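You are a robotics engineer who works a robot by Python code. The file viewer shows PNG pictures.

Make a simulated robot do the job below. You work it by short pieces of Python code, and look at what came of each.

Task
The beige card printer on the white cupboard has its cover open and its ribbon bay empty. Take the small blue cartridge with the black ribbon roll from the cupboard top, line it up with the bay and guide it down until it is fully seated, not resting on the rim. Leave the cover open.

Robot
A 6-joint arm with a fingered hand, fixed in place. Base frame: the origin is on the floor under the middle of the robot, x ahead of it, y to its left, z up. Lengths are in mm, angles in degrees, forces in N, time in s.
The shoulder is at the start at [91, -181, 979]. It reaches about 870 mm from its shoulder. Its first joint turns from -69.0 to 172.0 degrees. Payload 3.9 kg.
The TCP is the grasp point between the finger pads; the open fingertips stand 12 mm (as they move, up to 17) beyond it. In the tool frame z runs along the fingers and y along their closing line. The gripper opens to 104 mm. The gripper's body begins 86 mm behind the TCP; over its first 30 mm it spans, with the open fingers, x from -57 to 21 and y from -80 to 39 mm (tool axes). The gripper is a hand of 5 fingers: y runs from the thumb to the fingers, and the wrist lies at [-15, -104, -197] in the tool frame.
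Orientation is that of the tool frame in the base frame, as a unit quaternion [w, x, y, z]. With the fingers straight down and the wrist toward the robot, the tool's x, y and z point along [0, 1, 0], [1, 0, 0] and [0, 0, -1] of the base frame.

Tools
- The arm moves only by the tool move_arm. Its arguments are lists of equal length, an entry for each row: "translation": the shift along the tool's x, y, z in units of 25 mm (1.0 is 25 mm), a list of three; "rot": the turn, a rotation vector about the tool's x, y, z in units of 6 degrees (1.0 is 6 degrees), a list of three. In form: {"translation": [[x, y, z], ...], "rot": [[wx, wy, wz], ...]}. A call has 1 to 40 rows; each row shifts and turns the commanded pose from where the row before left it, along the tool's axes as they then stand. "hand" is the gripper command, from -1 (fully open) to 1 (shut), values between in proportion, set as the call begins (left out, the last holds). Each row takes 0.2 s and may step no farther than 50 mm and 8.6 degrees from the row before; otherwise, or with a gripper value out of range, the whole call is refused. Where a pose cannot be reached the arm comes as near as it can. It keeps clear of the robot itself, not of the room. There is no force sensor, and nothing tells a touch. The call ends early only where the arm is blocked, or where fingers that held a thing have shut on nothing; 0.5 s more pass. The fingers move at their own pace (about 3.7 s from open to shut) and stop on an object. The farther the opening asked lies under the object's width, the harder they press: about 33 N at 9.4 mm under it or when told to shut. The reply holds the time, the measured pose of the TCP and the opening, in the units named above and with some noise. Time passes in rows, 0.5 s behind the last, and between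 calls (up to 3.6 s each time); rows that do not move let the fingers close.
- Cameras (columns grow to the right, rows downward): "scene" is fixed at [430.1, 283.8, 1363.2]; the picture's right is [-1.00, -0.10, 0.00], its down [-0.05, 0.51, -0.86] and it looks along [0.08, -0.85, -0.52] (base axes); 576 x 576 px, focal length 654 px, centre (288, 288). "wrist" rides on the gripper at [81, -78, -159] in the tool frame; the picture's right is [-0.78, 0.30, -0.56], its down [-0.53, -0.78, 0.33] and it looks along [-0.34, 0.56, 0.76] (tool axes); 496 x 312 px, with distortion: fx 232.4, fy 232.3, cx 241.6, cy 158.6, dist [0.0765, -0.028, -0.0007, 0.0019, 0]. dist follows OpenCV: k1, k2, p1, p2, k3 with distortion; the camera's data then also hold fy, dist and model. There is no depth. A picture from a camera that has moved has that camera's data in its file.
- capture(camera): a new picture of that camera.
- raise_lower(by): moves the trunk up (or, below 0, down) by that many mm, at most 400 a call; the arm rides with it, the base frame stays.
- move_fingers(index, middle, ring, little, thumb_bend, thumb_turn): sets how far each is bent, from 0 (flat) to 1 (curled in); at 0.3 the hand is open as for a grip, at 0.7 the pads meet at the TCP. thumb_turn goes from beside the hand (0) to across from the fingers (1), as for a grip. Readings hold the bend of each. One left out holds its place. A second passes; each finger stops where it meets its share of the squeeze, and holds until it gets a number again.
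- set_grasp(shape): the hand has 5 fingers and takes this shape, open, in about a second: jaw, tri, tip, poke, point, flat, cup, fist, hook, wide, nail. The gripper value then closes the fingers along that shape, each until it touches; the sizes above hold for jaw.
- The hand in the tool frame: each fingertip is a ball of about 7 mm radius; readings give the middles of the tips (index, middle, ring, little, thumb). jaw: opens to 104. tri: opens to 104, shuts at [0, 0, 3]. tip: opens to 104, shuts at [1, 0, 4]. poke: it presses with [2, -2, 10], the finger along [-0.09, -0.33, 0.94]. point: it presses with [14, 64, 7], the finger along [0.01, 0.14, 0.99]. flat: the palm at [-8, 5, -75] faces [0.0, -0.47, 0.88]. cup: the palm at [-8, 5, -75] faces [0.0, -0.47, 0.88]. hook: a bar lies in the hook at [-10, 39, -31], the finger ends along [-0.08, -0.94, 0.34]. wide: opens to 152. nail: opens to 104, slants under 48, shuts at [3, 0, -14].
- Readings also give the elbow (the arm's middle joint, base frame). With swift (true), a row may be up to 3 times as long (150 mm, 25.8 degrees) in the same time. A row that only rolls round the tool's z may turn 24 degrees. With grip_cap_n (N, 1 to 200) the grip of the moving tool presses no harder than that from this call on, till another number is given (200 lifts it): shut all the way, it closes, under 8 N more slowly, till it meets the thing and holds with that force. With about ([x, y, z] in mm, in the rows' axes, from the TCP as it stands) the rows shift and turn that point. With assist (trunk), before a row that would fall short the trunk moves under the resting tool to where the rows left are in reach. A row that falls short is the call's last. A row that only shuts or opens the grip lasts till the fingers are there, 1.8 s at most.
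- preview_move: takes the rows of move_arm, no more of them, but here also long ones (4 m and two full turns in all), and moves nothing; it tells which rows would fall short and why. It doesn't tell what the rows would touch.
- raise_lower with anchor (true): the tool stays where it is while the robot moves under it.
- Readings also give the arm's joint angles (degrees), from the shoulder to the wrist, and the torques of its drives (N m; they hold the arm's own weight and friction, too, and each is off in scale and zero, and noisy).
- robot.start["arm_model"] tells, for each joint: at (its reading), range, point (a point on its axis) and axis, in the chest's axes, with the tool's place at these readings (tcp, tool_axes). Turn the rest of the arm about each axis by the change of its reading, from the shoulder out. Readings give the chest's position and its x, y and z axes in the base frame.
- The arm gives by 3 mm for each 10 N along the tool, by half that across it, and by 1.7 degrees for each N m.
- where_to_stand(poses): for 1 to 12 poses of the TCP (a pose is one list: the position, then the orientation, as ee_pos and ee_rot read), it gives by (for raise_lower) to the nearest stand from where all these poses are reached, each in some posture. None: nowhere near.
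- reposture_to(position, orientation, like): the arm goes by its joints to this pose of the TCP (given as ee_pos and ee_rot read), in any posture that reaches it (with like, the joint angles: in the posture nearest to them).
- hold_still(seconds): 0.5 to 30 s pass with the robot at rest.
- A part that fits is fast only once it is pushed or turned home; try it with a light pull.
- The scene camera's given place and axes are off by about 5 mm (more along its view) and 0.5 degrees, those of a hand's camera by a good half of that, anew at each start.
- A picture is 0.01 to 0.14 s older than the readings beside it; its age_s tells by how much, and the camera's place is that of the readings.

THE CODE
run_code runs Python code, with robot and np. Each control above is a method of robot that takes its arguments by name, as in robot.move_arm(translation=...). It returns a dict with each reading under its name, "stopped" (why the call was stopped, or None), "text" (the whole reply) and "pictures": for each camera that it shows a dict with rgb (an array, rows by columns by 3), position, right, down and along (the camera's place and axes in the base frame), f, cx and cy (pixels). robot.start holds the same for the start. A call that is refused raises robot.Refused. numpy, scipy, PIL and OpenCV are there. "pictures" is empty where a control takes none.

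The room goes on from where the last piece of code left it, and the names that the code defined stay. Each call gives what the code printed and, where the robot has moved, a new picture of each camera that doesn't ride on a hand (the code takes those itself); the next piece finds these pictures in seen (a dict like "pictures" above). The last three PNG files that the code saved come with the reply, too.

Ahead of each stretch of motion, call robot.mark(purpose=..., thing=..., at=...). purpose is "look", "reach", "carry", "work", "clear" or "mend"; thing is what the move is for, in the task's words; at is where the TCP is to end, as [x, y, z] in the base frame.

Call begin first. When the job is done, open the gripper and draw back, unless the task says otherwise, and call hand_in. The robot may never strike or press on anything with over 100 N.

Request:
begin()

```text
The code runs in /workdir/runs/start0.
time: 0.0
ee_pos: [255.9, -358.9, 1093.6]
ee_rot: [-0.001, 0.707, 0.708, 0.001]
grip_width: 103.6
shape: jaw
bend: [0.3, 0.3, 0.3, 0.3, 0.3, 0.97]
fingertips: [[6.0, 58.3, 2.5], [-11.3, 59.0, 4.4], [-27.7, 58.8, -0.2], [-43.3, 56.8, -18.6], [-0.5, -58.9, 2.0]]
joint angles: [84.4, 122.8, 0.0, 129.2, 132.5, -94.6, 32.0]
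joint torques: [-2.23, 4.55, 0.12, -4.37, -1.01, 0.68, -0.01]
elbow: [-61.8, -460.1, 1077.5]
trunk travel left (down, up): [-107.0, 350.0]
chest position: [54.4, -3.2, 990.0]
chest axes: [[0.9498, 0.0009, -0.3127], [0.0002, 1.0, 0.0035], [0.3127, -0.0034, 0.9498]]
at 0 s; pictures: scene
```

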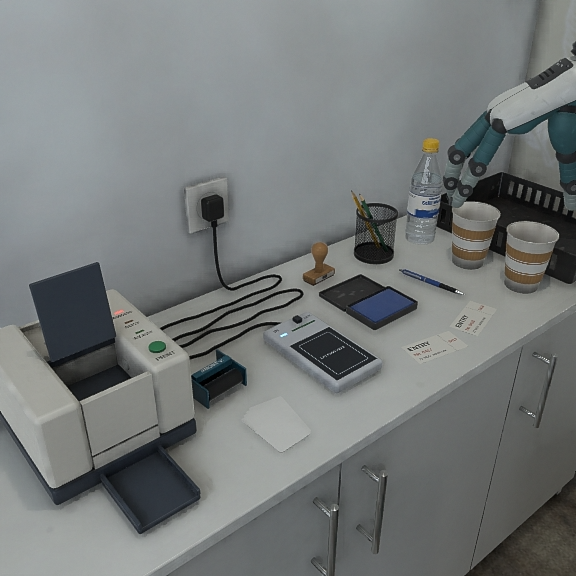

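```python
import numpy as np, cv2
from PIL import Image
print({k:v for k,v in robot.start.items() if k not in('pictures',)})
s=robot.capture(camera='scene')
w=robot.capture(camera='wrist')
S0=s['pictures']['scene']; W0=w['pictures']['wrist']
print({k:v for k,v in S0.items() if k!='rgb'})
print({k:v for k,v in W0.items() if k!='rgb'})
Image.fromarray(S0['rgb']).resize((1152,1152),Image.LANCZOS).save('s.png')
Image.fromarray(S0['rgb'][240:540,0:300]).resize((1200,1200),Image.LANCZOS).save('s2.png')
Image.fromarray(W0['rgb']).resize((992,624),Image.LANCZOS).save('w.png')
```

```text
{'stopped': None, 'text': 'time: 0.0\nee_pos: [255.9, -358.9, 1093.6]\nee_rot: [-0.001, 0.707, 0.708, 0.001]\ngrip_width: 103.6\nshape: jaw\nbend: [0.3, 0.3, 0.3, 0.3, 0.3, 0.97]\nfingertips: [[6.0, 58.3, 2.5], [-11.3, 59.0, 4.4], [-27.7, 58.8, -0.2], [-43.3, 56.8, -18.6], [-0.5, -58.9, 2.0]]\njoint angles: [84.4, 122.8, 0.0, 129.2, 132.5, -94.6, 32.0]\njoint torques: [-2.23, 4.55, 0.12, -4.37, -1.01, 0.68, -0.01]\nelbow: [-61.8, -460.1, 1077.5]\ntrunk travel left (down, up): [-107.0, 350.0]\nchest position: [54.4, -3.2, 990.0]\nchest axes: [[0.9498, 0.0009, -0.3127], [0.0002, 1.0, 0.0035], [0.3127, -0.0034, 0.9498]]', 'time': 0.0, 'ee_pos': [255.9, -358.9, 1093.6], 'ee_rot': [-0.001, 0.707, 0.708, 0.001], 'grip_width': 103.6, 'shape': 'jaw', 'bend': [0.3, 0.3, 0.3, 0.3, 0.3, 0.97], 'fingertips': [[6.0, 58.3, 2.5], [-11.3, 59.0, 4.4], [-27.7, 58.8, -0.2], [-43.3, 56.8, -18.6], [-0.5, -58.9, 2.0]], 'joint angles': [84.4, 122.8, 0.0, 129.2, 132.5, -94.6, 32.0], 'joint torques': [-2.23, 4.55, 0.12, -4.37, -1.01, 0.68, -0.01], 'elbow': [-61.8, -460.1, 1077.5], 'trunk travel left (down, up)': [-107.0, 350.0], 'chest position': [54.4, -3.2, 990.0], 'chest axes': [[0.9498, 0.0009, -0.3127], [0.0002, 1.0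, 0.0035], [0.3127, -0.0034, 0.9498]], 'arm_model': {'at': [84.43, 122.78, 0.0, 129.18, 132.54, -94.63, 32.05], 'range': [[-66.0, 170.0], [-23.0, 147.0], [0.0, 0.0], [2.0, 144.0], [-164.0, 164.0], [-115.0, 115.0], [-172.0, 172.0]], 'point': [[38.8, -108.1, 1.2], [38.7, -177.8, 1.4], [-14.9, -261.2, 6.9], [-137.1, -455.7, 49.3], [-107.5, -423.4, 140.9], [-3.2, -365.7, 319.9], [42.0, -365.9, 288.6]], 'axis': [[-0.0011, -1.0, 0.0034], [-0.0962, -0.0032, -0.9954], [0.0, 0.0, 0.0], [-0.8362, 0.5427, 0.0791], [0.4157, 0.5332, 0.7368], [0.3019, -0.8451, 0.4412], [0.8216, -0.0041, -0.57]], 'slides': [False, False, False, False, False, False, False], 'tcp': [157.8, -351.7, 165.2], 'tool_axes': [[0.0007, 1.0, -0.0062], [0.9497, 0.0012, 0.3131], [0.3131, -0.0061, -0.9497]]}}
{'position': array([ 430.1,  283.8, 1363.2]), 'right': array([-0.9955, -0.0952,  0.    ]), 'down': array([-0.0492,  0.5146, -0.856 ]), 'along': array([ 0.0815, -0.8522, -0.5169]), 'f': 653.9, 'cx': 288.0, 'cy': 288.0, 'age_s': 0.066}
{'position': array([ 177.2, -280.3, 1252.9]), 'right': array([ 0.2987, -0.7767,  0.5547]), 'down': array([-0.7772, -0.5352, -0.3308]), 'along': array([ 0.5538, -0.3323, -0.7635]), 'f': 232.4, 'cx': 241.6, 'cy': 158.6, 'fy': 232.3, 'dist': array([ 0.0765, -0.028 , -0.0007,  0.0019,  0.    ]), 'model': 'radial', 'age_s': 0.049}
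at 0 s; pictures: s.png, s2.png, w.png
```

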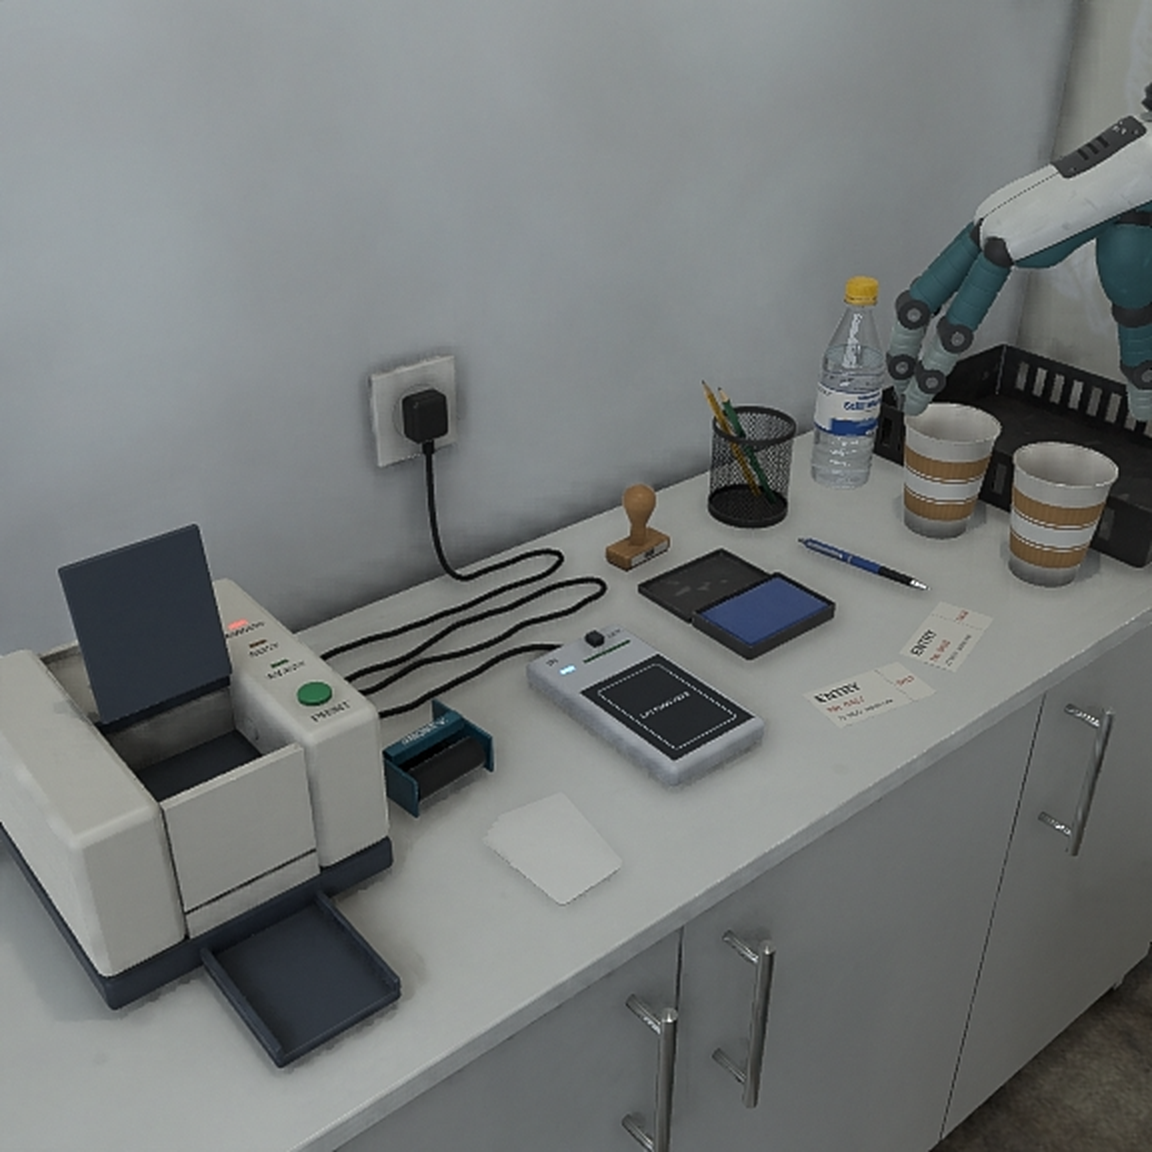

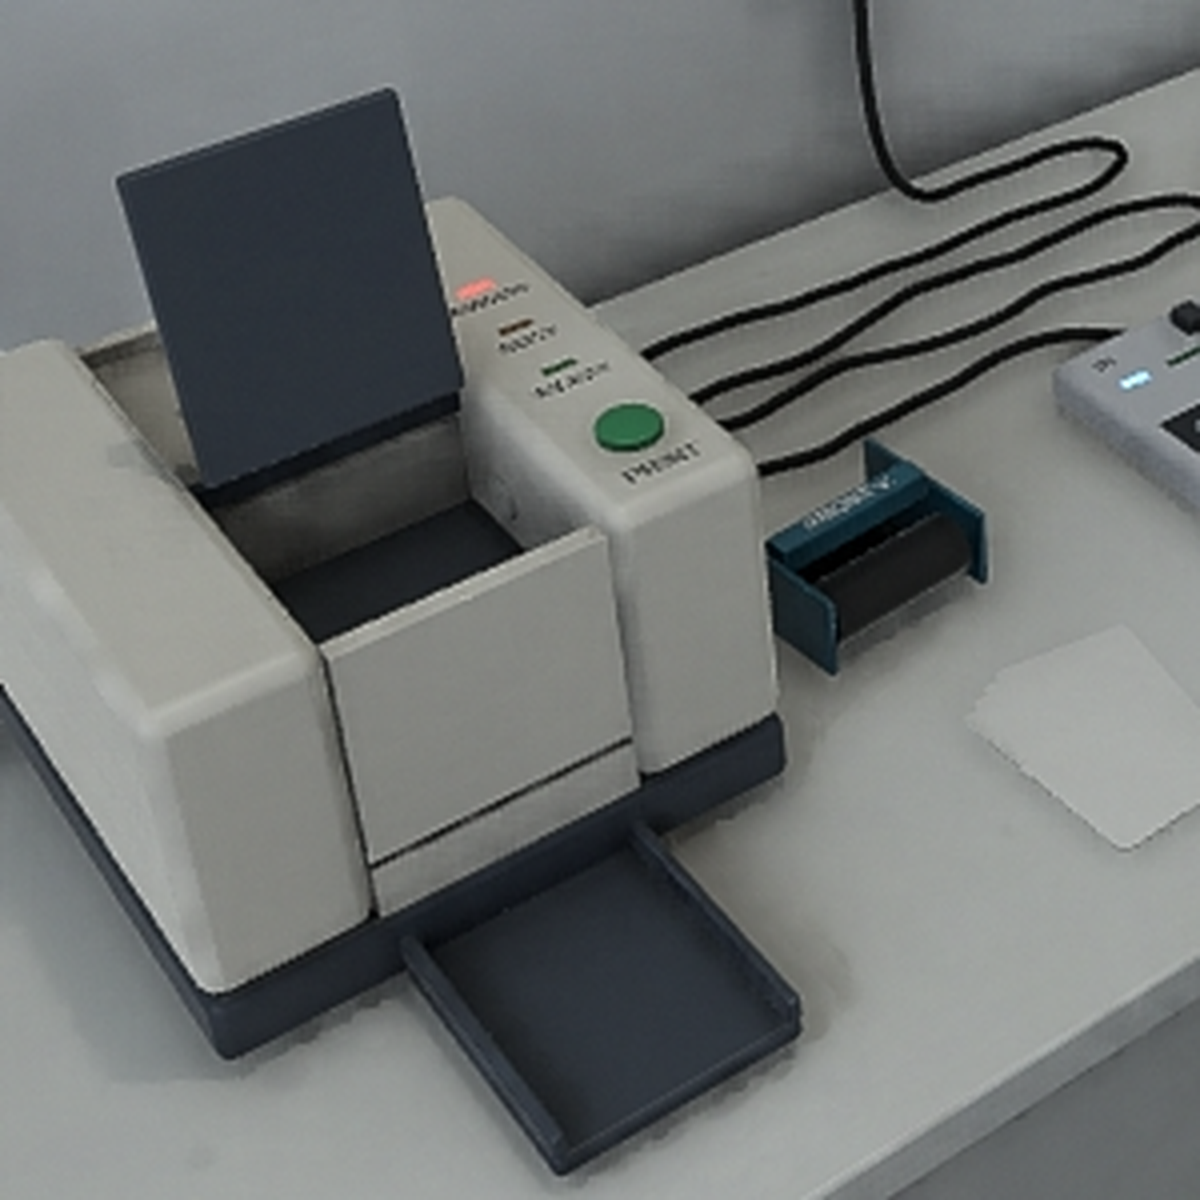

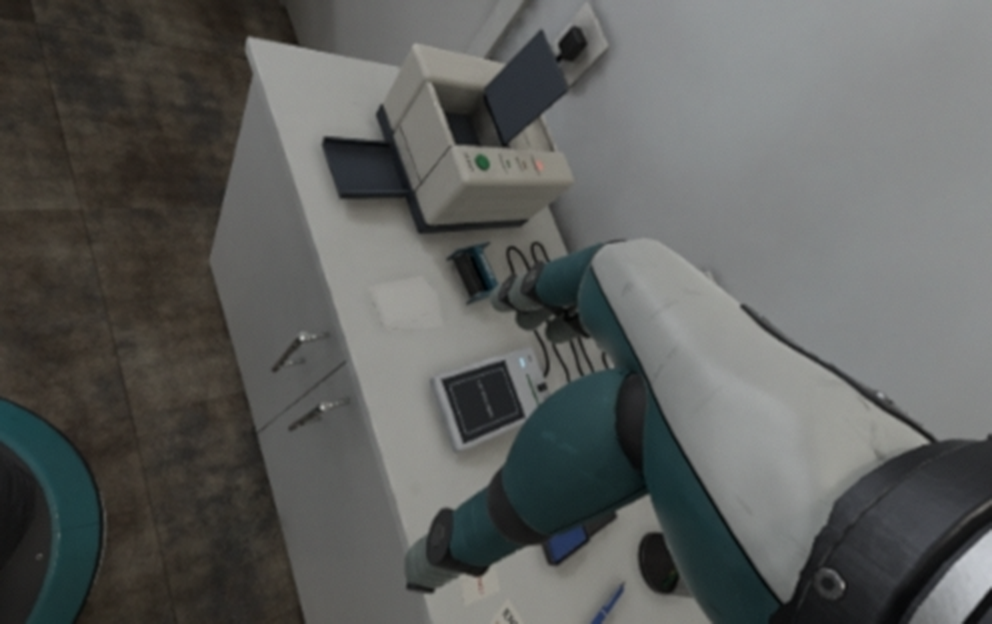

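```python
from scipy.spatial.transform import Rotation as Rot
def avg(cam,n=8):
    ps=[robot.capture(camera=cam)['pictures'][cam] for _ in range(n)]
    P=dict(ps[0]); P['rgb']=np.mean([p['rgb'].astype(float) for p in ps],0)
    for k in('position','right','down','along'): P[k]=np.mean([p[k] for p in ps],0)
    return P
def crop(P,x0,y0,x1,y1,sc,name,gamma=1.0,grid=10,pts=None,lines=None):
    im=P['rgb'][y0:y1,x0:x1].astype(np.float32)
    im=255*(im/255)**gamma
    im=cv2.resize(im,None,fx=sc,fy=sc,interpolation=cv2.INTER_CUBIC).clip(0,255).astype(np.uint8).copy()
    f=lambda u,v:(int(round((u-x0+0.5)*sc-0.5)),int(round((v-y0+0.5)*sc-0.5)))
    if grid:
        for x in range((x0//grid+1)*grid,x1,grid):
            X=f(x,0)[0]; cv2.line(im,(X,0),(X,8),(255,255,0),1); cv2.putText(im,str(x),(X-12,20),0,0.4,(255,255,0),1)
        for y in range((y0//grid+1)*grid,y1,grid):
            Y=f(0,y)[1]; cv2.line(im,(0,Y),(8,Y),(255,255,0),1); cv2.putText(im,str(y),(10,Y+4),0,0.4,(255,255,0),1)
        for x in range((x0//grid+1)*grid,x1,grid):
            for y in range((y0//grid+1)*grid,y1,grid):
                cv2.circle(im,f(x,y),1,(255,255,0),-1)
    if pts is not None:
        for p in pts: cv2.circle(im,f(*p),3,(255,0,0),1)
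    if lines is not None:
        for l in lines:
            c=l[2] if len(l)>2 else (255,0,0)
            cv2.line(im,f(*l[0]),f(*l[1]),c,1,cv2.LINE_AA)
    Image.fromarray(im).save(name)
def K(P): return np.array([[P['f'],0,P['cx']],[0,P.get('fy',P['f']),P['cy']],[0,0,1.]])
def Rc(P): return np.array([P['right'],P['down'],P['along']])
def ray(P,u,v):
    d=P.get('dist',np.zeros(5))
    x,y=cv2.undistortPoints(np.array([[[u,v]]],float),K(P),np.array(d,float))[0,0]
    r=Rc(P).T@np.array([x,y,1]); return r/np.linalg.norm(r)
def proj(P,X):
    X=np.atleast_2d(np.array(X,float)); c=(X-P['position'])@Rc(P).T
    return cv2.projectPoints(c,np.zeros(3),np.zeros(3),K(P),np.array(P.get('dist',np.zeros(5)),float))[0][:,0]
def onz(P,u,v,z):
    r=ray(P,u,v); return P['position']+r*(z-P['position'][2])/r[2]
def tri(*obs):
    A=np.zeros((3,3));b=np.zeros(3)
    for P,u,v in obs:
        r=ray(P,u,v);M=np.eye(3)-np.outer(r,r);A+=M;b+=M@P['position']
    X=np.linalg.solve(A,b)
    return X,[np.round(proj(P,X)[0]-[u,v],1) for P,u,v in obs]
np.set_printoptions(precision=2,suppress=True,linewidth=150)
S0=avg('scene'); W0=avg('wrist')
crop(S0,0,250,200,450,6,'a.png',0.7)
crop(S0,175,335,265,425,12,'b.png',0.6)
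crop(W0,150,5,310,170,7,'c.png',0.7)
print(robot.capture(camera='scene')['text'])
```

```text
taken
at 0 s; pictures: a.png, b.png, c.png
```

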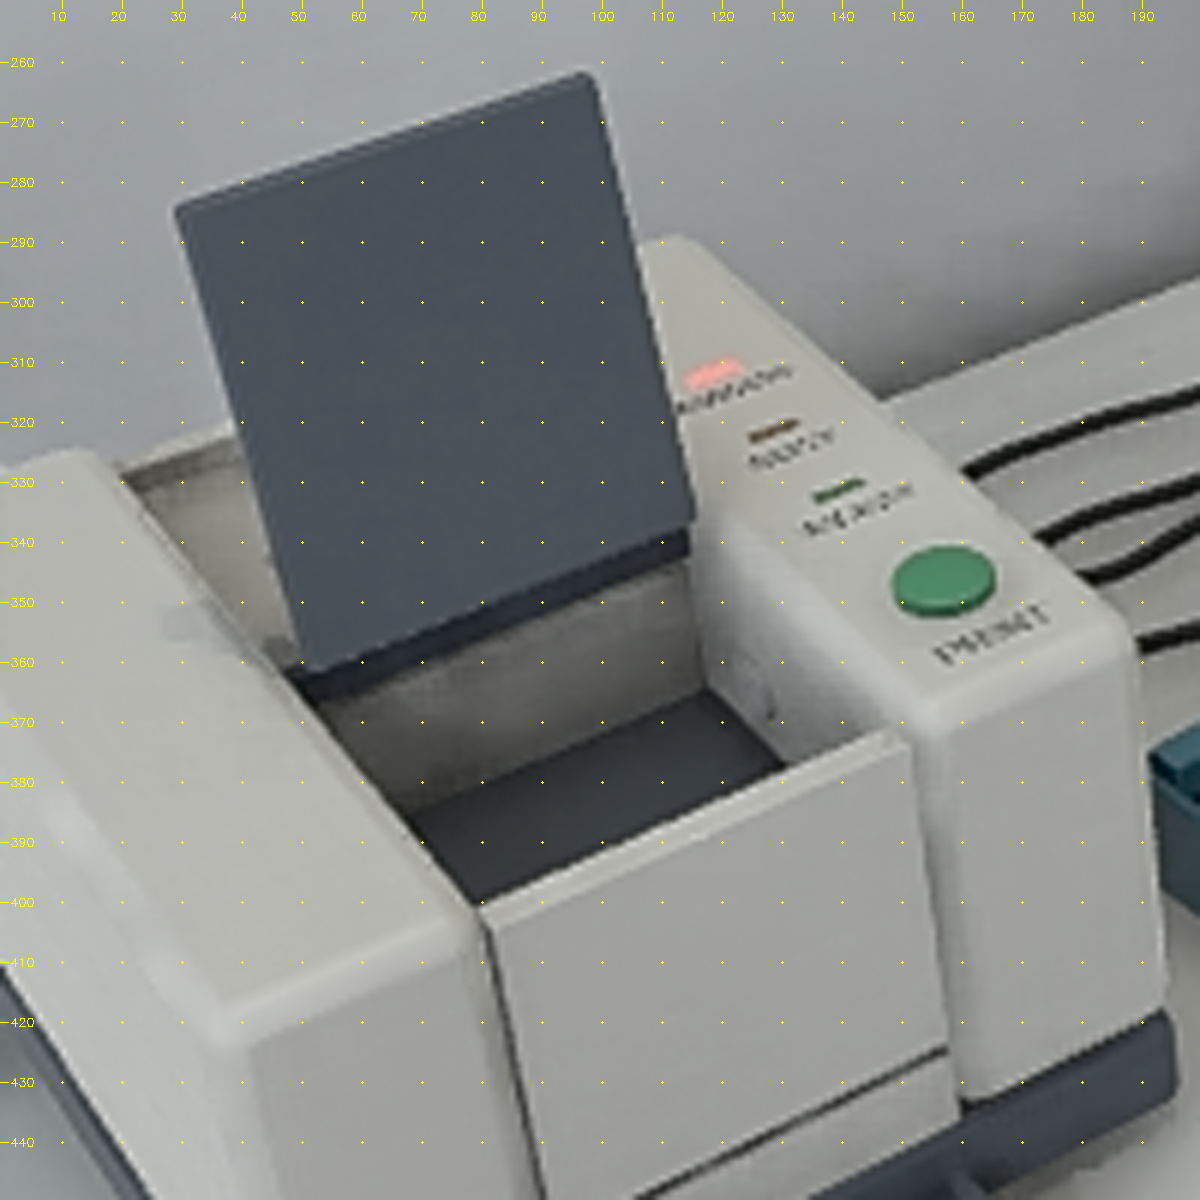

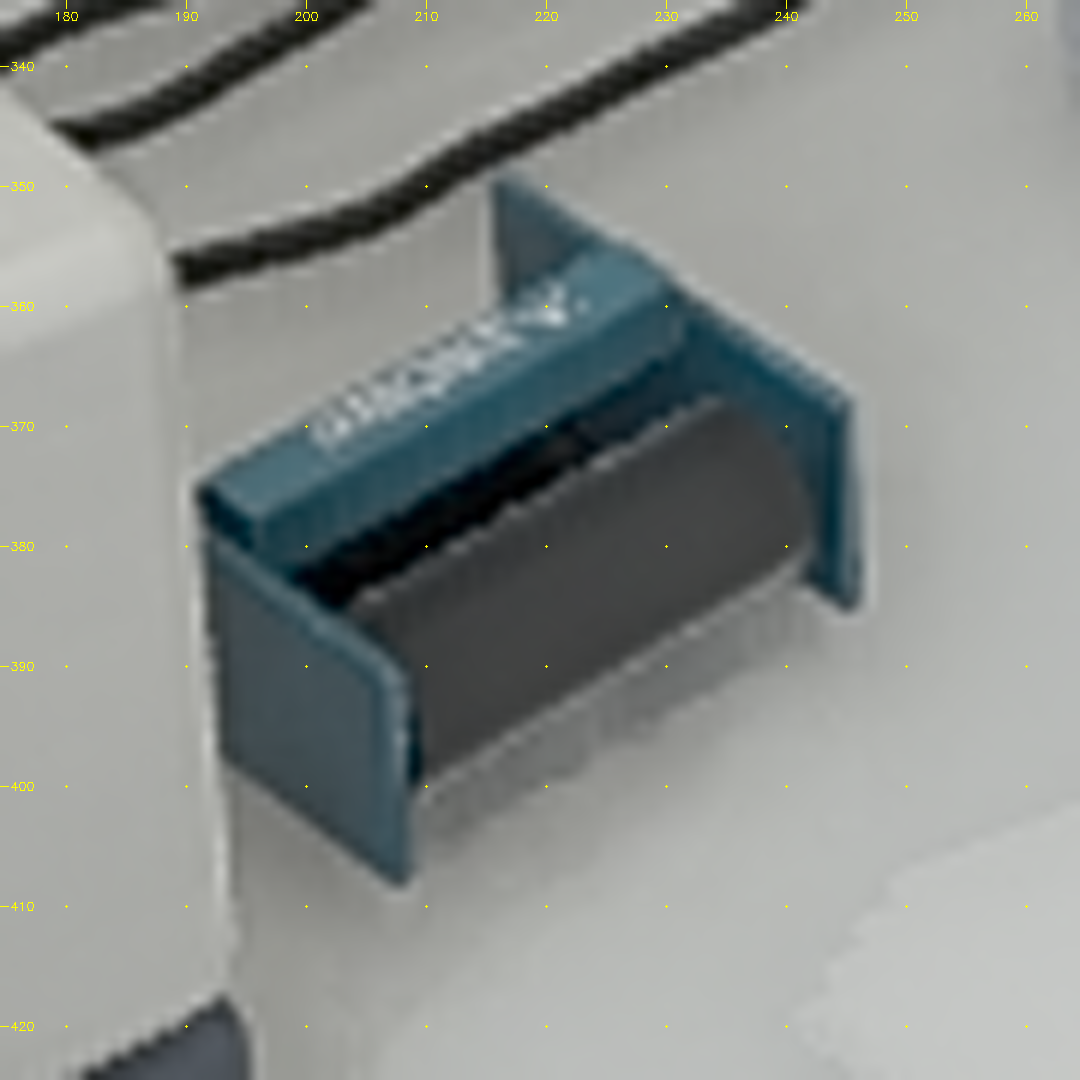

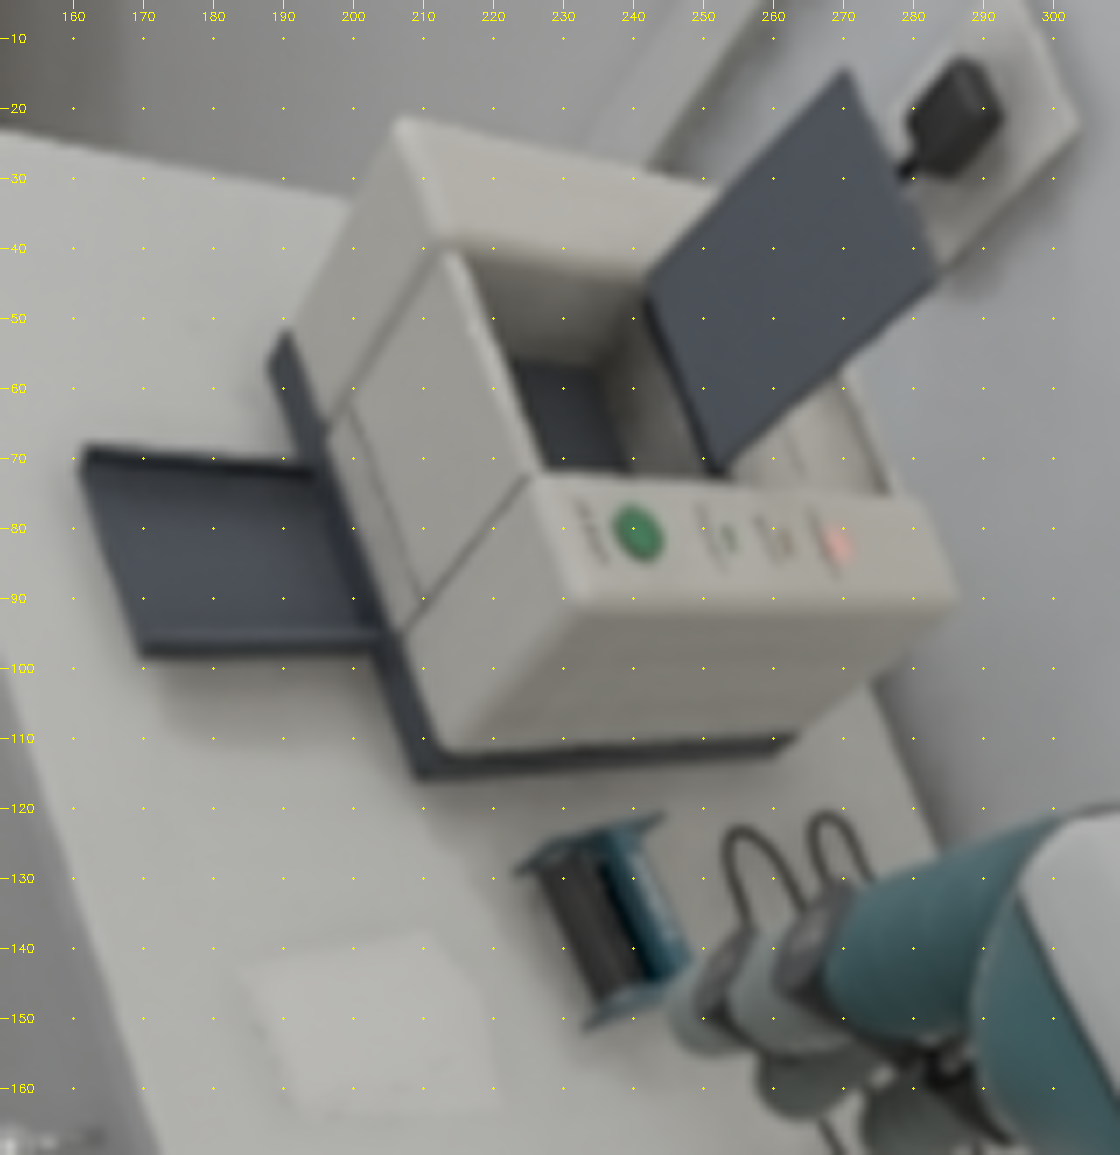

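```python
pairs={'btn':((157,345.8),(240.7,80.7)),'red':((118.6,311.8),(269.3,82.3)),'green':((139.3,331.3),(253.6,81.7)),
'covL':((28.7,284),(270.2,14)),'covR':((98.5,261.5),(284,44)),
'covLb':((51.5,361.5),(241.5,45)),'covRb':((115.5,336),(252.5,71)),
'frontL':((81,402),(213.5,40.5)),
'baseR':((196,432),(209,116)),
'cartLb':((208,408.5),(222.8,129.3)),'cartRb':((245.5,385.5),(232.8,151.7)),
'trayL':((141,533.5),(160.8,72)),'trayR':((200.3,498),(169.5,98.7)),
}
for k,(a,b) in pairs.items():
    X,e=tri((S0,*a),(W0,*b)); print(k,X,e)
crop(S0,0,400,220,560,5,'a.png',0.7)
crop(S0,230,280,430,460,6,'b.png',0.8)
crop(W0,180,110,300,240,9,'c.png',0.7)
```

```text
btn [ 658.74 -370.99  867.28] [array([1.3, 2.1]), array([ 1.1, -0.7])]
red [ 733.86 -446.09  865.61] [array([0.9, 1.8]), array([ 0.9, -0.5])]
green [ 691.93 -403.67  864.95] [array([1.1, 2. ]), array([ 1. , -0.6])]
covL [ 792.81 -339.76  968.67] [array([1.4, 3.1]), array([ 1.5, -1.1])]
covR [ 730.58 -400.18  970.98] [array([0.6, 1.5]), array([ 0.8, -0.5])]
covLb [ 781.13 -330.04  863.47] [array([1.6, 2.9]), array([ 1.3, -0.8])]
covRb [ 718.83 -387.44  867.54] [array([0.9, 1.6]), array([ 0.8, -0.5])]
frontL [ 719.77 -265.45  859.39] [array([1.7, 2.8]), array([ 1.3, -0.8])]
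baseR [ 617.71 -365.65  729.78] [array([0.8, 1. ]), array([ 0.6, -0.3])]
cartLb [ 612.61 -420.94  723.69] [array([0.8, 1. ]), array([ 0.6, -0.3])]
cartRb [ 566.4  -477.96  722.96] [array([0.8, 1. ]), array([ 0.6, -0.3])]
trayL [ 646.05 -198.87  726.1 ] [array([1.2, 1.4]), array([ 0.7, -0.4])]
trayR [ 587.8  -254.79  728.11] [array([1.3, 1.4]), array([ 0.8, -0.4])]
at 0 s; pictures: a.png, b.png, c.png
```

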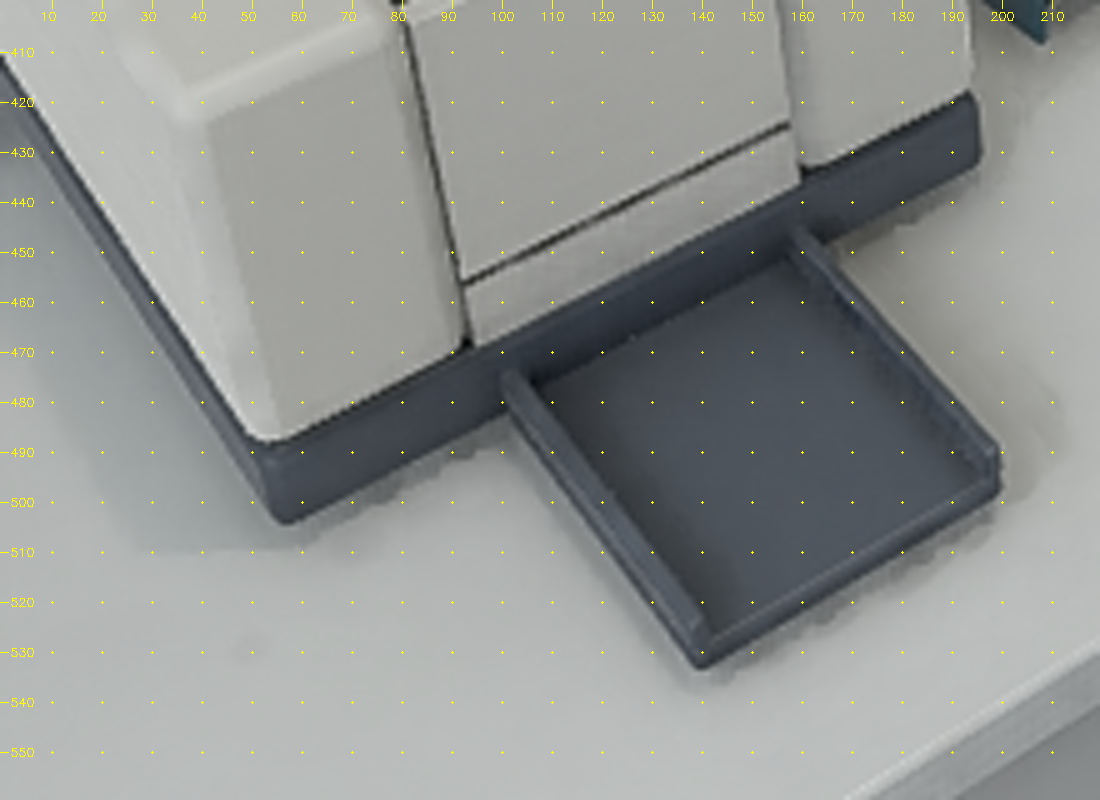

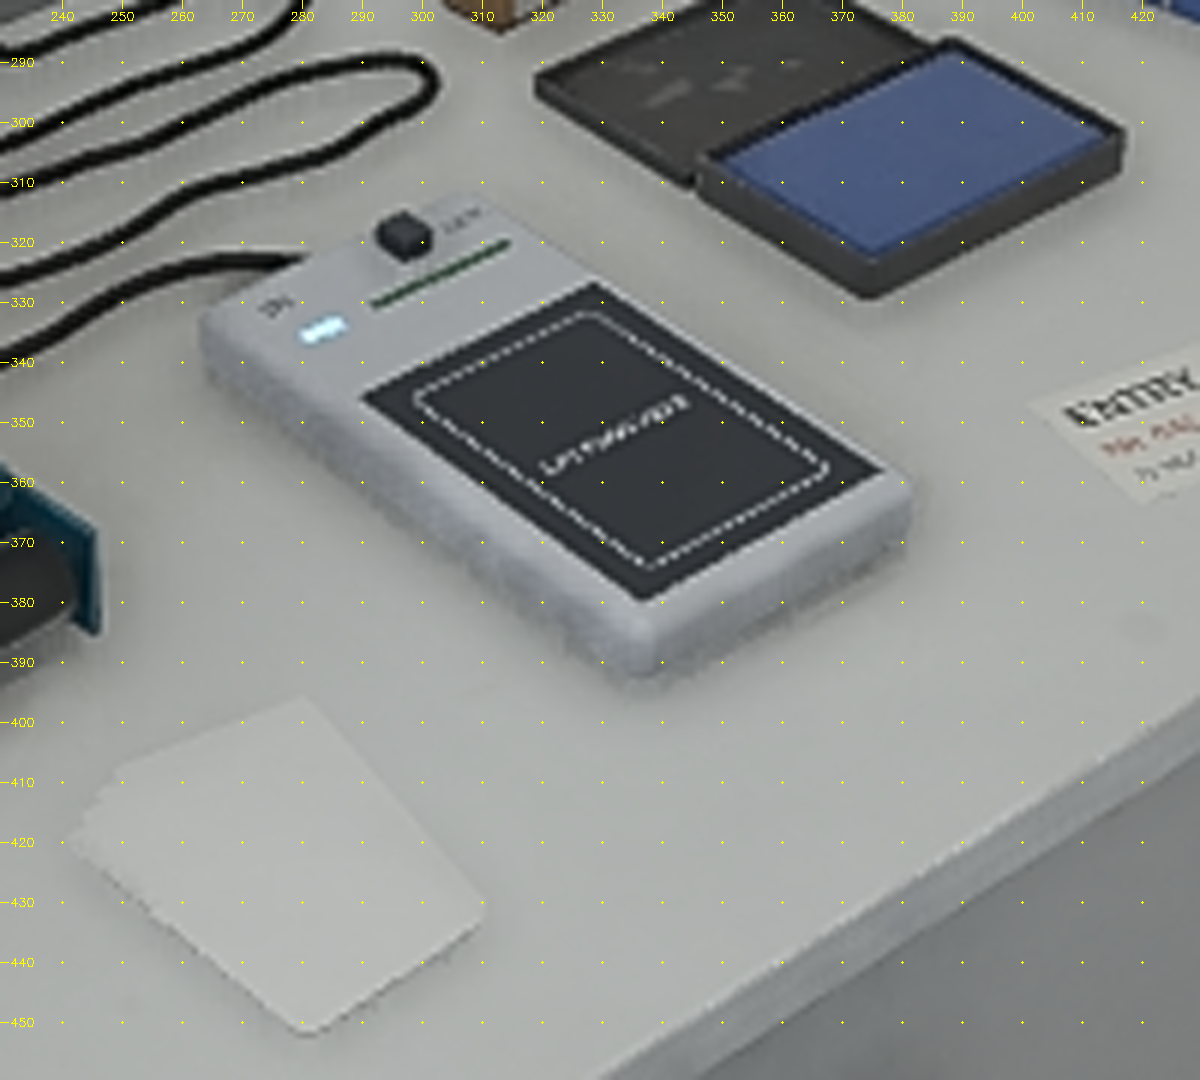

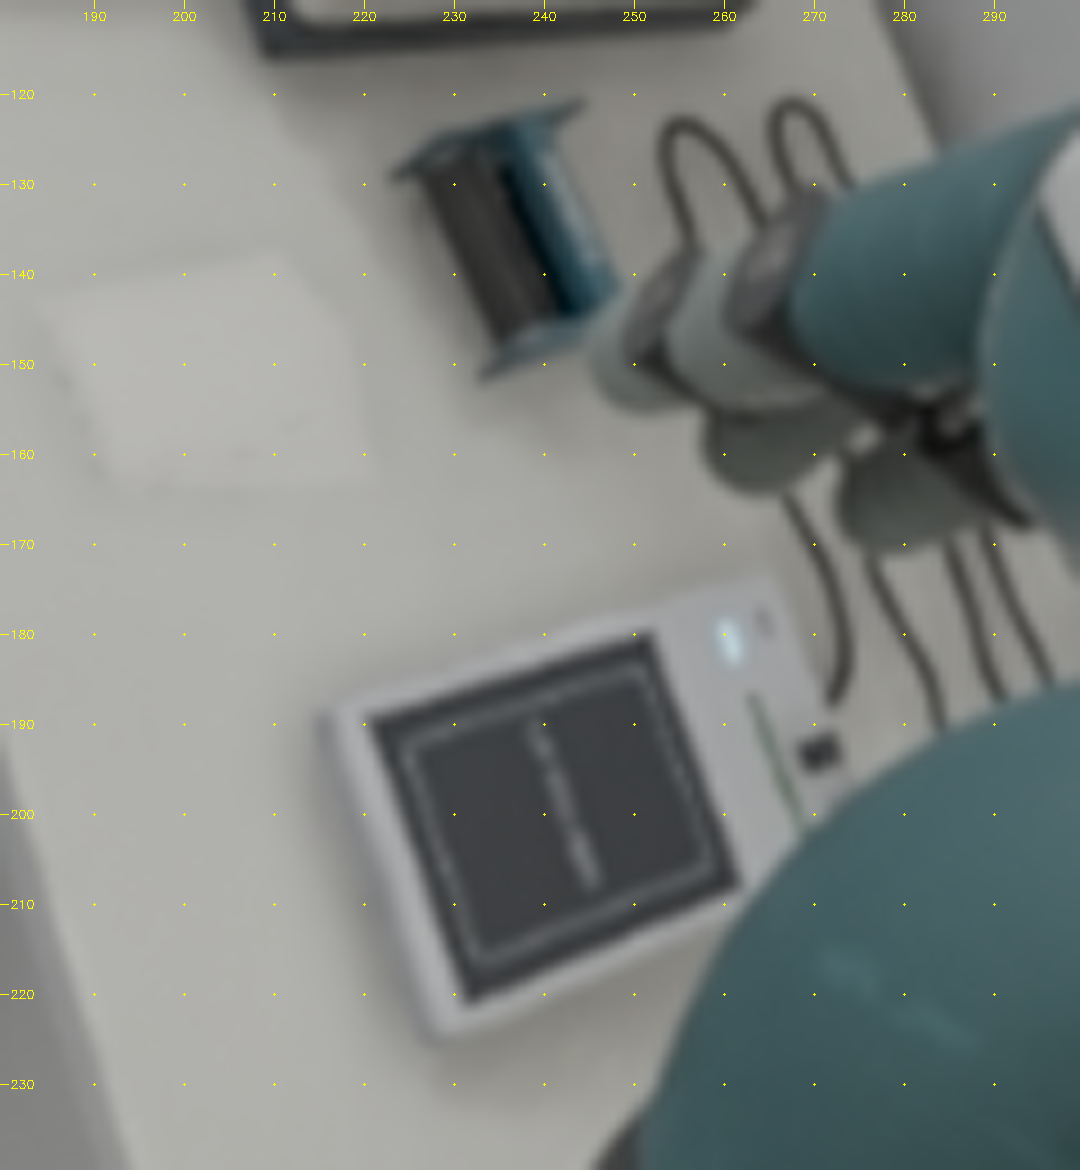

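```python
pairs.update({'pad1':((289.8,345.8),(252,179.6)),'pad2':((329,326.6),(262,208.2)),'pad3':((377,358),(231.3,221.3)),'pad4':((336.7,380),(220.3,189.4)),'led':((283.5,334.6),(260.6,180.8)),'sw':((297,319),(270.6,193.1))})
for k in('pad1','pad2','pad3','pad4','led','sw'):
    a,b=pairs[k];print(k,*tri((S0,*a),(W0,*b)))
zt=723
A=onz(S0,208,408.5,zt);B=onz(S0,245.7,385.7,zt);print(A,B,np.linalg.norm(A-B))
def height(P,u,v,xy):
    r=ray(P,u,v);t=(np.array(xy)-P['position'][:2])@r[:2]/(r[:2]@r[:2]);return P['position']+t*r
print(height(S0,207.3,390,A[:2]),height(S0,245,367.7,B[:2]))
h=height(S0,245,367.7,B[:2])[2]
C=onz(S0,216,348.7,h);print(C,np.linalg.norm((C-B)[:2]))
for z in(h+3,h+6,h+9):
    print(z,[onz(S0,*p,z) for p in[(191,375),(196,378),(230,358),(225,354.6)]])
print('bay')
for p in[(79.5,400.5),(82,404),(148,371),(151,373.5)]: print(onz(S0,*p,860))
for p in[(53,367),(114.5,342)]: print(onz(S0,*p,858))
Cn=onz(S0,114.5,342,858);print(height(S0,117.5,364.5,Cn[:2]))
print([onz(S0,*p,zt) for p in[(57,504.5),(196,432),(140,533.5),(200,497.5)]])
```

```text
pad1 [ 506.65 -555.49  745.61] [array([0.5, 0.6]), array([ 0.4, -0.2])]
pad2 [ 446.36 -613.2   746.59] [array([0.7, 0.8]), array([ 0.6, -0.4])]
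pad3 [ 369.49 -535.8   746.82] [array([0.4, 0.3]), array([ 0.3, -0.2])]
pad4 [ 429.4  -477.79  745.02] [array([0.7, 0.7]), array([ 0.5, -0.3])]
led [ 519.38 -583.37  746.57] [array([0.6, 0.8]), array([ 0.5, -0.3])]
sw [ 500.83 -625.42  750.16] [array([0.6, 0.8]), array([ 0.5, -0.3])]
[ 614.41 -423.85  723.  ] [ 567.66 -479.87  723.  ] 72.96555052143981
[ 613.27 -424.15  757.47] [ 567.55 -479.89  757.46]
[ 619.58 -522.64  757.46] 67.26933420619004
760.4554319626541 [array([ 642.83, -451.6 ,  760.46]), array([ 634.07, -445.49,  760.46]), array([ 593.07, -497.36,  760.46]), array([ 602.12, -505.06,  760.46])]
763.4554319626541 [array([ 641.77, -447.93,  763.46]), array([ 633.06, -441.86,  763.46]), array([ 592.26, -493.48,  763.46]), array([ 601.26, -501.14,  763.46])]
766.4554319626541 [array([ 640.71, -444.27,  766.46]), array([ 632.04, -438.23,  766.46]), array([ 591.44, -489.59,  766.46]), array([ 600.41, -497.21,  766.46])]
bay
[ 725.92 -271.78  860.  ]
[ 720.84 -266.18  860.  ]
[ 662.08 -332.78  860.  ]
[ 657.07 -328.34  860.  ]
[ 783.01 -331.75  858.  ]
[ 723.78 -390.65  858.  ]
[ 724.71 -390.25  821.06]
[array([ 763.58, -234.71,  723.  ]), array([ 621.35, -374.62,  723.  ]), array([ 650.31, -203.03,  723.  ]), array([ 591.7 , -262.02,  723.  ])]
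at 0 s; pictures: none, as the robot has not moved
```

```python
crop(S0,430,60,576,220,7,'a.png',0.7)
def q2R(q): return Rot.from_quat([q[1],q[2],q[3],q[0]]).as_matrix()
def R2q(R):
    q=Rot.from_matrix(R).as_quat(); return [q[3],q[0],q[1],q[2]]
p0=np.array(robot.start['ee_pos']);R0=q2R(robot.start['ee_rot'])
print(proj(S0,[p0+R0@np.array(t) for t in robot.start['fingertips']]))
print(proj(W0,[p0+R0@np.array(t) for t in robot.start['fingertips']]))
def ontool(P,u,v,p,R,x):
    r=R.T@ray(P,u,v);o=R.T@(P['position']-p);return o+r*(x-o[0])/r[0]
for n,(u,v),x in[('tip',(456.5,201),6),('dip',(464.7,190.2),15),('pip',(478.3,168.3),18),('mcp',(497,125),20),('mdip',(450.3,182.3),-3),('mpip',(456.3,156.3),-2)]:
    print(n,ontool(S0,u,v,p0,R0,x))
def Rtool(yaw,tilt=0,roll=0):
    # yaw: heading of tool y in the base frame; tilt>0: fingers point toward +y (hand leans back toward wrist)
    y=np.array([np.cos(np.radians(yaw)),np.sin(np.radians(yaw)),0]);z=np.array([0,0,-1.]);x=np.cross(y,z)
    return np.array([x,y,z]).T@Rot.from_euler('x',-tilt,degrees=True).as_matrix()@Rot.from_euler('y',roll,degrees=True).as_matrix()
print(Rtool(-40,10))
poses=[[617,-472,762]+R2q(Rtool(-40,8)),[617,-472,920]+R2q(Rtool(-40,8)),[723,-331,920]+R2q(Rtool(-45.5,8)),[723,-331,860]+R2q(Rtool(-45.5,8))]
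print(robot.where_to_stand(poses=poses)['text'])
# label rectified
a=np.radians(-39.8);bk=np.array([np.cos(a),np.sin(a),0]);rt=np.array([np.sin(a),-np.cos(a),0])
def rect(P,c,rt,bk,w,h,s,name,gamma=0.7):
    U,V=np.meshgrid(np.arange(-w*s,w*s)/s,np.arange(h*s,-h*s,-1)/s)
    X=np.array(c)+U.reshape(-1,1)*rt+V.reshape(-1,1)*bk
    uv=proj(P,X).reshape(U.shape+(2,)).astype(np.float32)
    im=cv2.remap(P['rgb'].astype(np.float32),uv[...,0],uv[...,1],cv2.INTER_CUBIC).clip(0,255)
    im=(255*(im/255)**gamma).astype(np.uint8).copy()
    for u in range(-(w//10)*10,w,10):
        cv2.putText(im,str(u),(int((u+w)*s)-10,12),0,0.4,(255,255,0),1)
        for v in range(-(h//10)*10,h+1,10):
            cv2.circle(im,(int((u+w)*s),int((h-v)*s)),1,(255,255,0),-1)
            if u==0: cv2.putText(im,str(v),(2,int((h-v)*s)+4),0,0.4,(255,255,0),1)
    Image.fromarray(im).save(name)
rect(S0,[617,-471,763.5],rt,bk,50,25,8,'b.png')
```

```text
[[458.82 201.62]
 [455.78 196.71]
 [454.62 186.72]
 [456.96 165.29]
 [574.42 202.97]]
[[249.4  143.89]
 [261.8  153.76]
 [276.89 161.2 ]
 [301.39 165.35]
 [209.2  276.92]]
tip [ 6.   60.73  1.85]
dip [ 15.    55.81 -13.95]
pip [ 18.    46.46 -38.53]
mcp [ 20.    35.95 -82.52]
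mdip [ -3.    68.07 -14.77]
mpip [ -2.    65.81 -43.05]
[[ 0.64  0.75  0.13]
 [ 0.77 -0.63 -0.11]
 [ 0.    0.17 -0.98]]
by: -100.0
at 0 s; pictures: scene, a.png, b.png
```

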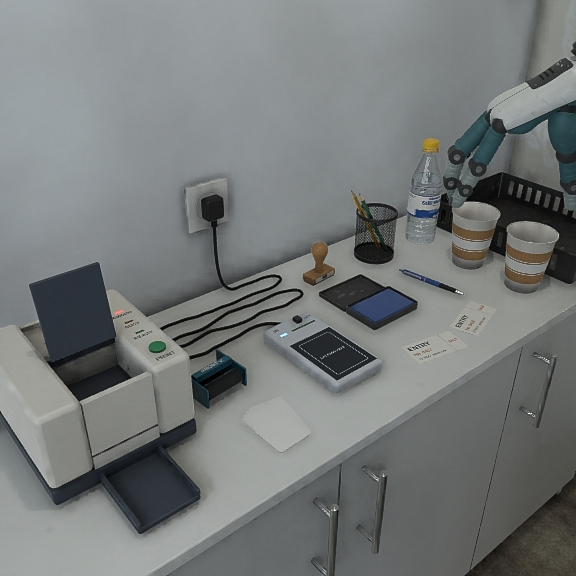

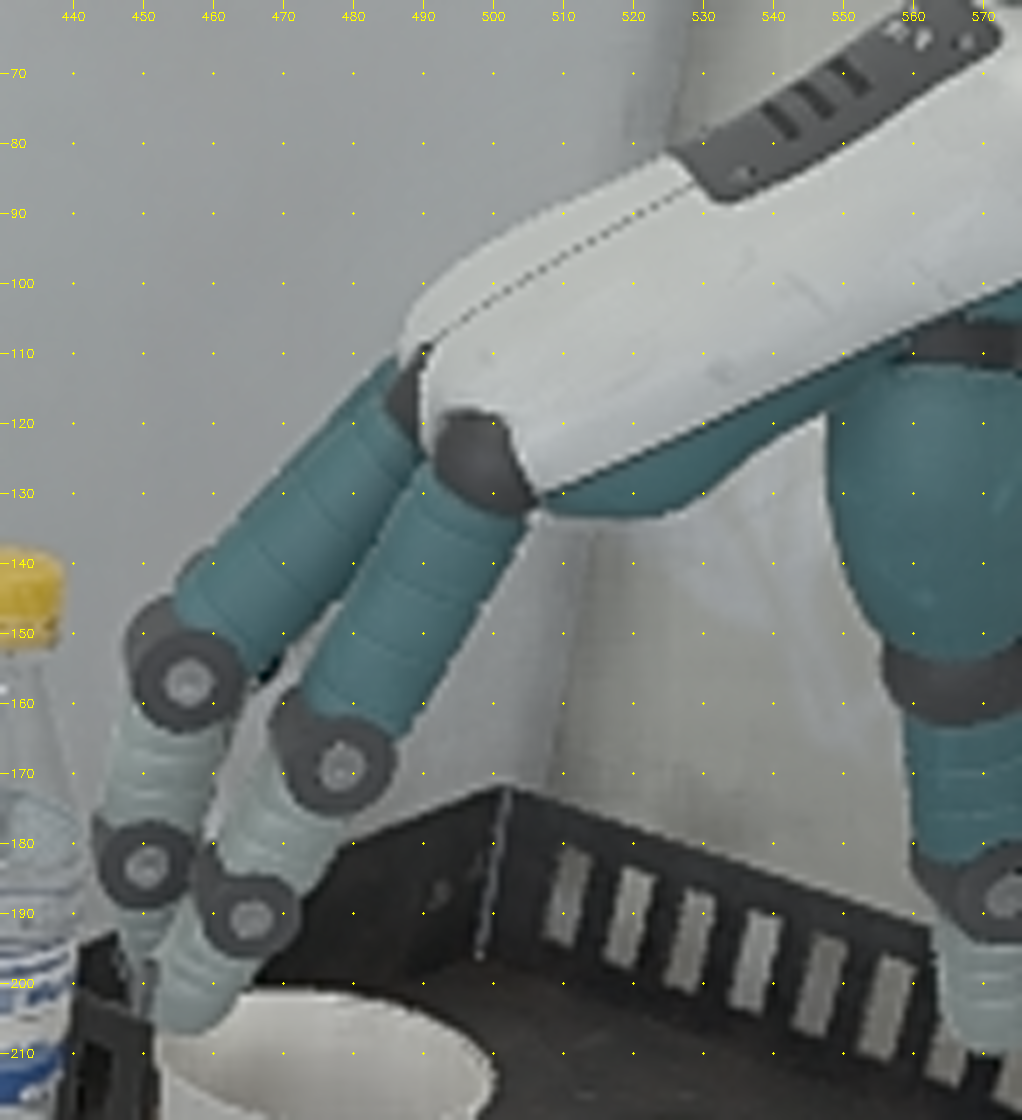

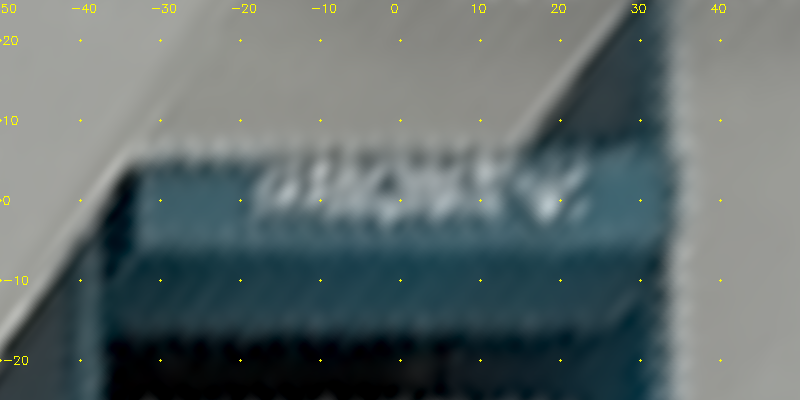

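```python
def rows_from(p,R,poses):
    T=[];W=[]
    for p2,R2 in poses:
        T.append((R.T@(np.array(p2)-p)/25).tolist());W.append((Rot.from_matrix(R.T@R2).as_rotvec(degrees=True)/6).tolist());p=np.array(p2,float);R=R2
    return dict(translation=T,rot=W)
for tilt in(0,8,15):
    ps=[([540,-440,960],Rtool(-35,tilt)),([617,-472,850],Rtool(-40,tilt)),([617,-472,762],Rtool(-40,tilt)),([617,-472,925],Rtool(-40,tilt)),([723,-331,925],Rtool(-45.5,tilt)),([723,-331,860],Rtool(-45.5,tilt))]
    print(tilt,robot.preview_move(**rows_from(p0,R0,ps))['text'])
    for p,R in ps: print('   ',p,robot.where_to_stand(poses=[list(p)+R2q(R)])['text'])
```

```text
0 would fall short: row 1, 5, 6 (row 1: the arm can't take that pose from this posture; short by 255.0 mm and 28.0 degrees; another posture of the arm reaches the last pose; with assist the robot looks for a place from which the rows are in reach)
fingertips at the last pose, as now bent (base frame): [[768.0, -368.0, 860.0], [757.0, -380.0, 859.0], [744.0, -392.0, 864.0], [732.0, -401.0, 883.0], [682.0, -288.0, 861.0]]
    [540, -440, 960] by: 0.0
    [617, -472, 850] by: 0.0
    [617, -472, 762] by: 0.0
    [617, -472, 925] by: 0.0
    [723, -331, 925] by: 0.0
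    [723, -331, 860] by: -100.0
8 would fall short: row 1, 2, 5, 6 (row 1: the arm can't take that pose from this posture; short by 278.0 mm and 31.0 degrees; another posture of the arm reaches the last pose; with assist the robot looks for a place from which the rows are in reach)
fingertips at the last pose, as now bent (base frame): [[768.0, -368.0, 869.0], [757.0, -380.0, 868.0], [744.0, -392.0, 872.0], [730.0, -399.0, 890.0], [682.0, -289.0, 853.0]]
    [540, -440, 960] by: 0.0
    [617, -472, 850] by: 0.0
    [617, -472, 762] by: 0.0
    [617, -472, 925] by: 0.0
    [723, -331, 925] by: 0.0
    [723, -331, 860] by: -100.0
15 would fall short: row 1, 2, 3, 4, 5, 6 (row 1: the arm can't take that pose from this posture; short by 287.0 mm and 34.0 degrees; another posture of the arm reaches the last pose; with assist the robot looks for a place from which the rows are in reach)
fingertips at the last pose, as now bent (base frame): [[767.0, -367.0, 876.0], [756.0, -380.0, 875.0], [743.0, -391.0, 879.0], [728.0, -396.0, 897.0], [684.0, -290.0, 846.0]]
    [540, -440, 960] by: 0.0
    [617, -472, 850] by: 0.0
    [617, -472, 762] by: 0.0
    [617, -472, 925] by: 0.0
    [723, -331, 925] by: 0.0
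    [723, -331, 860] by: 0.0
at 0 s; pictures: scene
```

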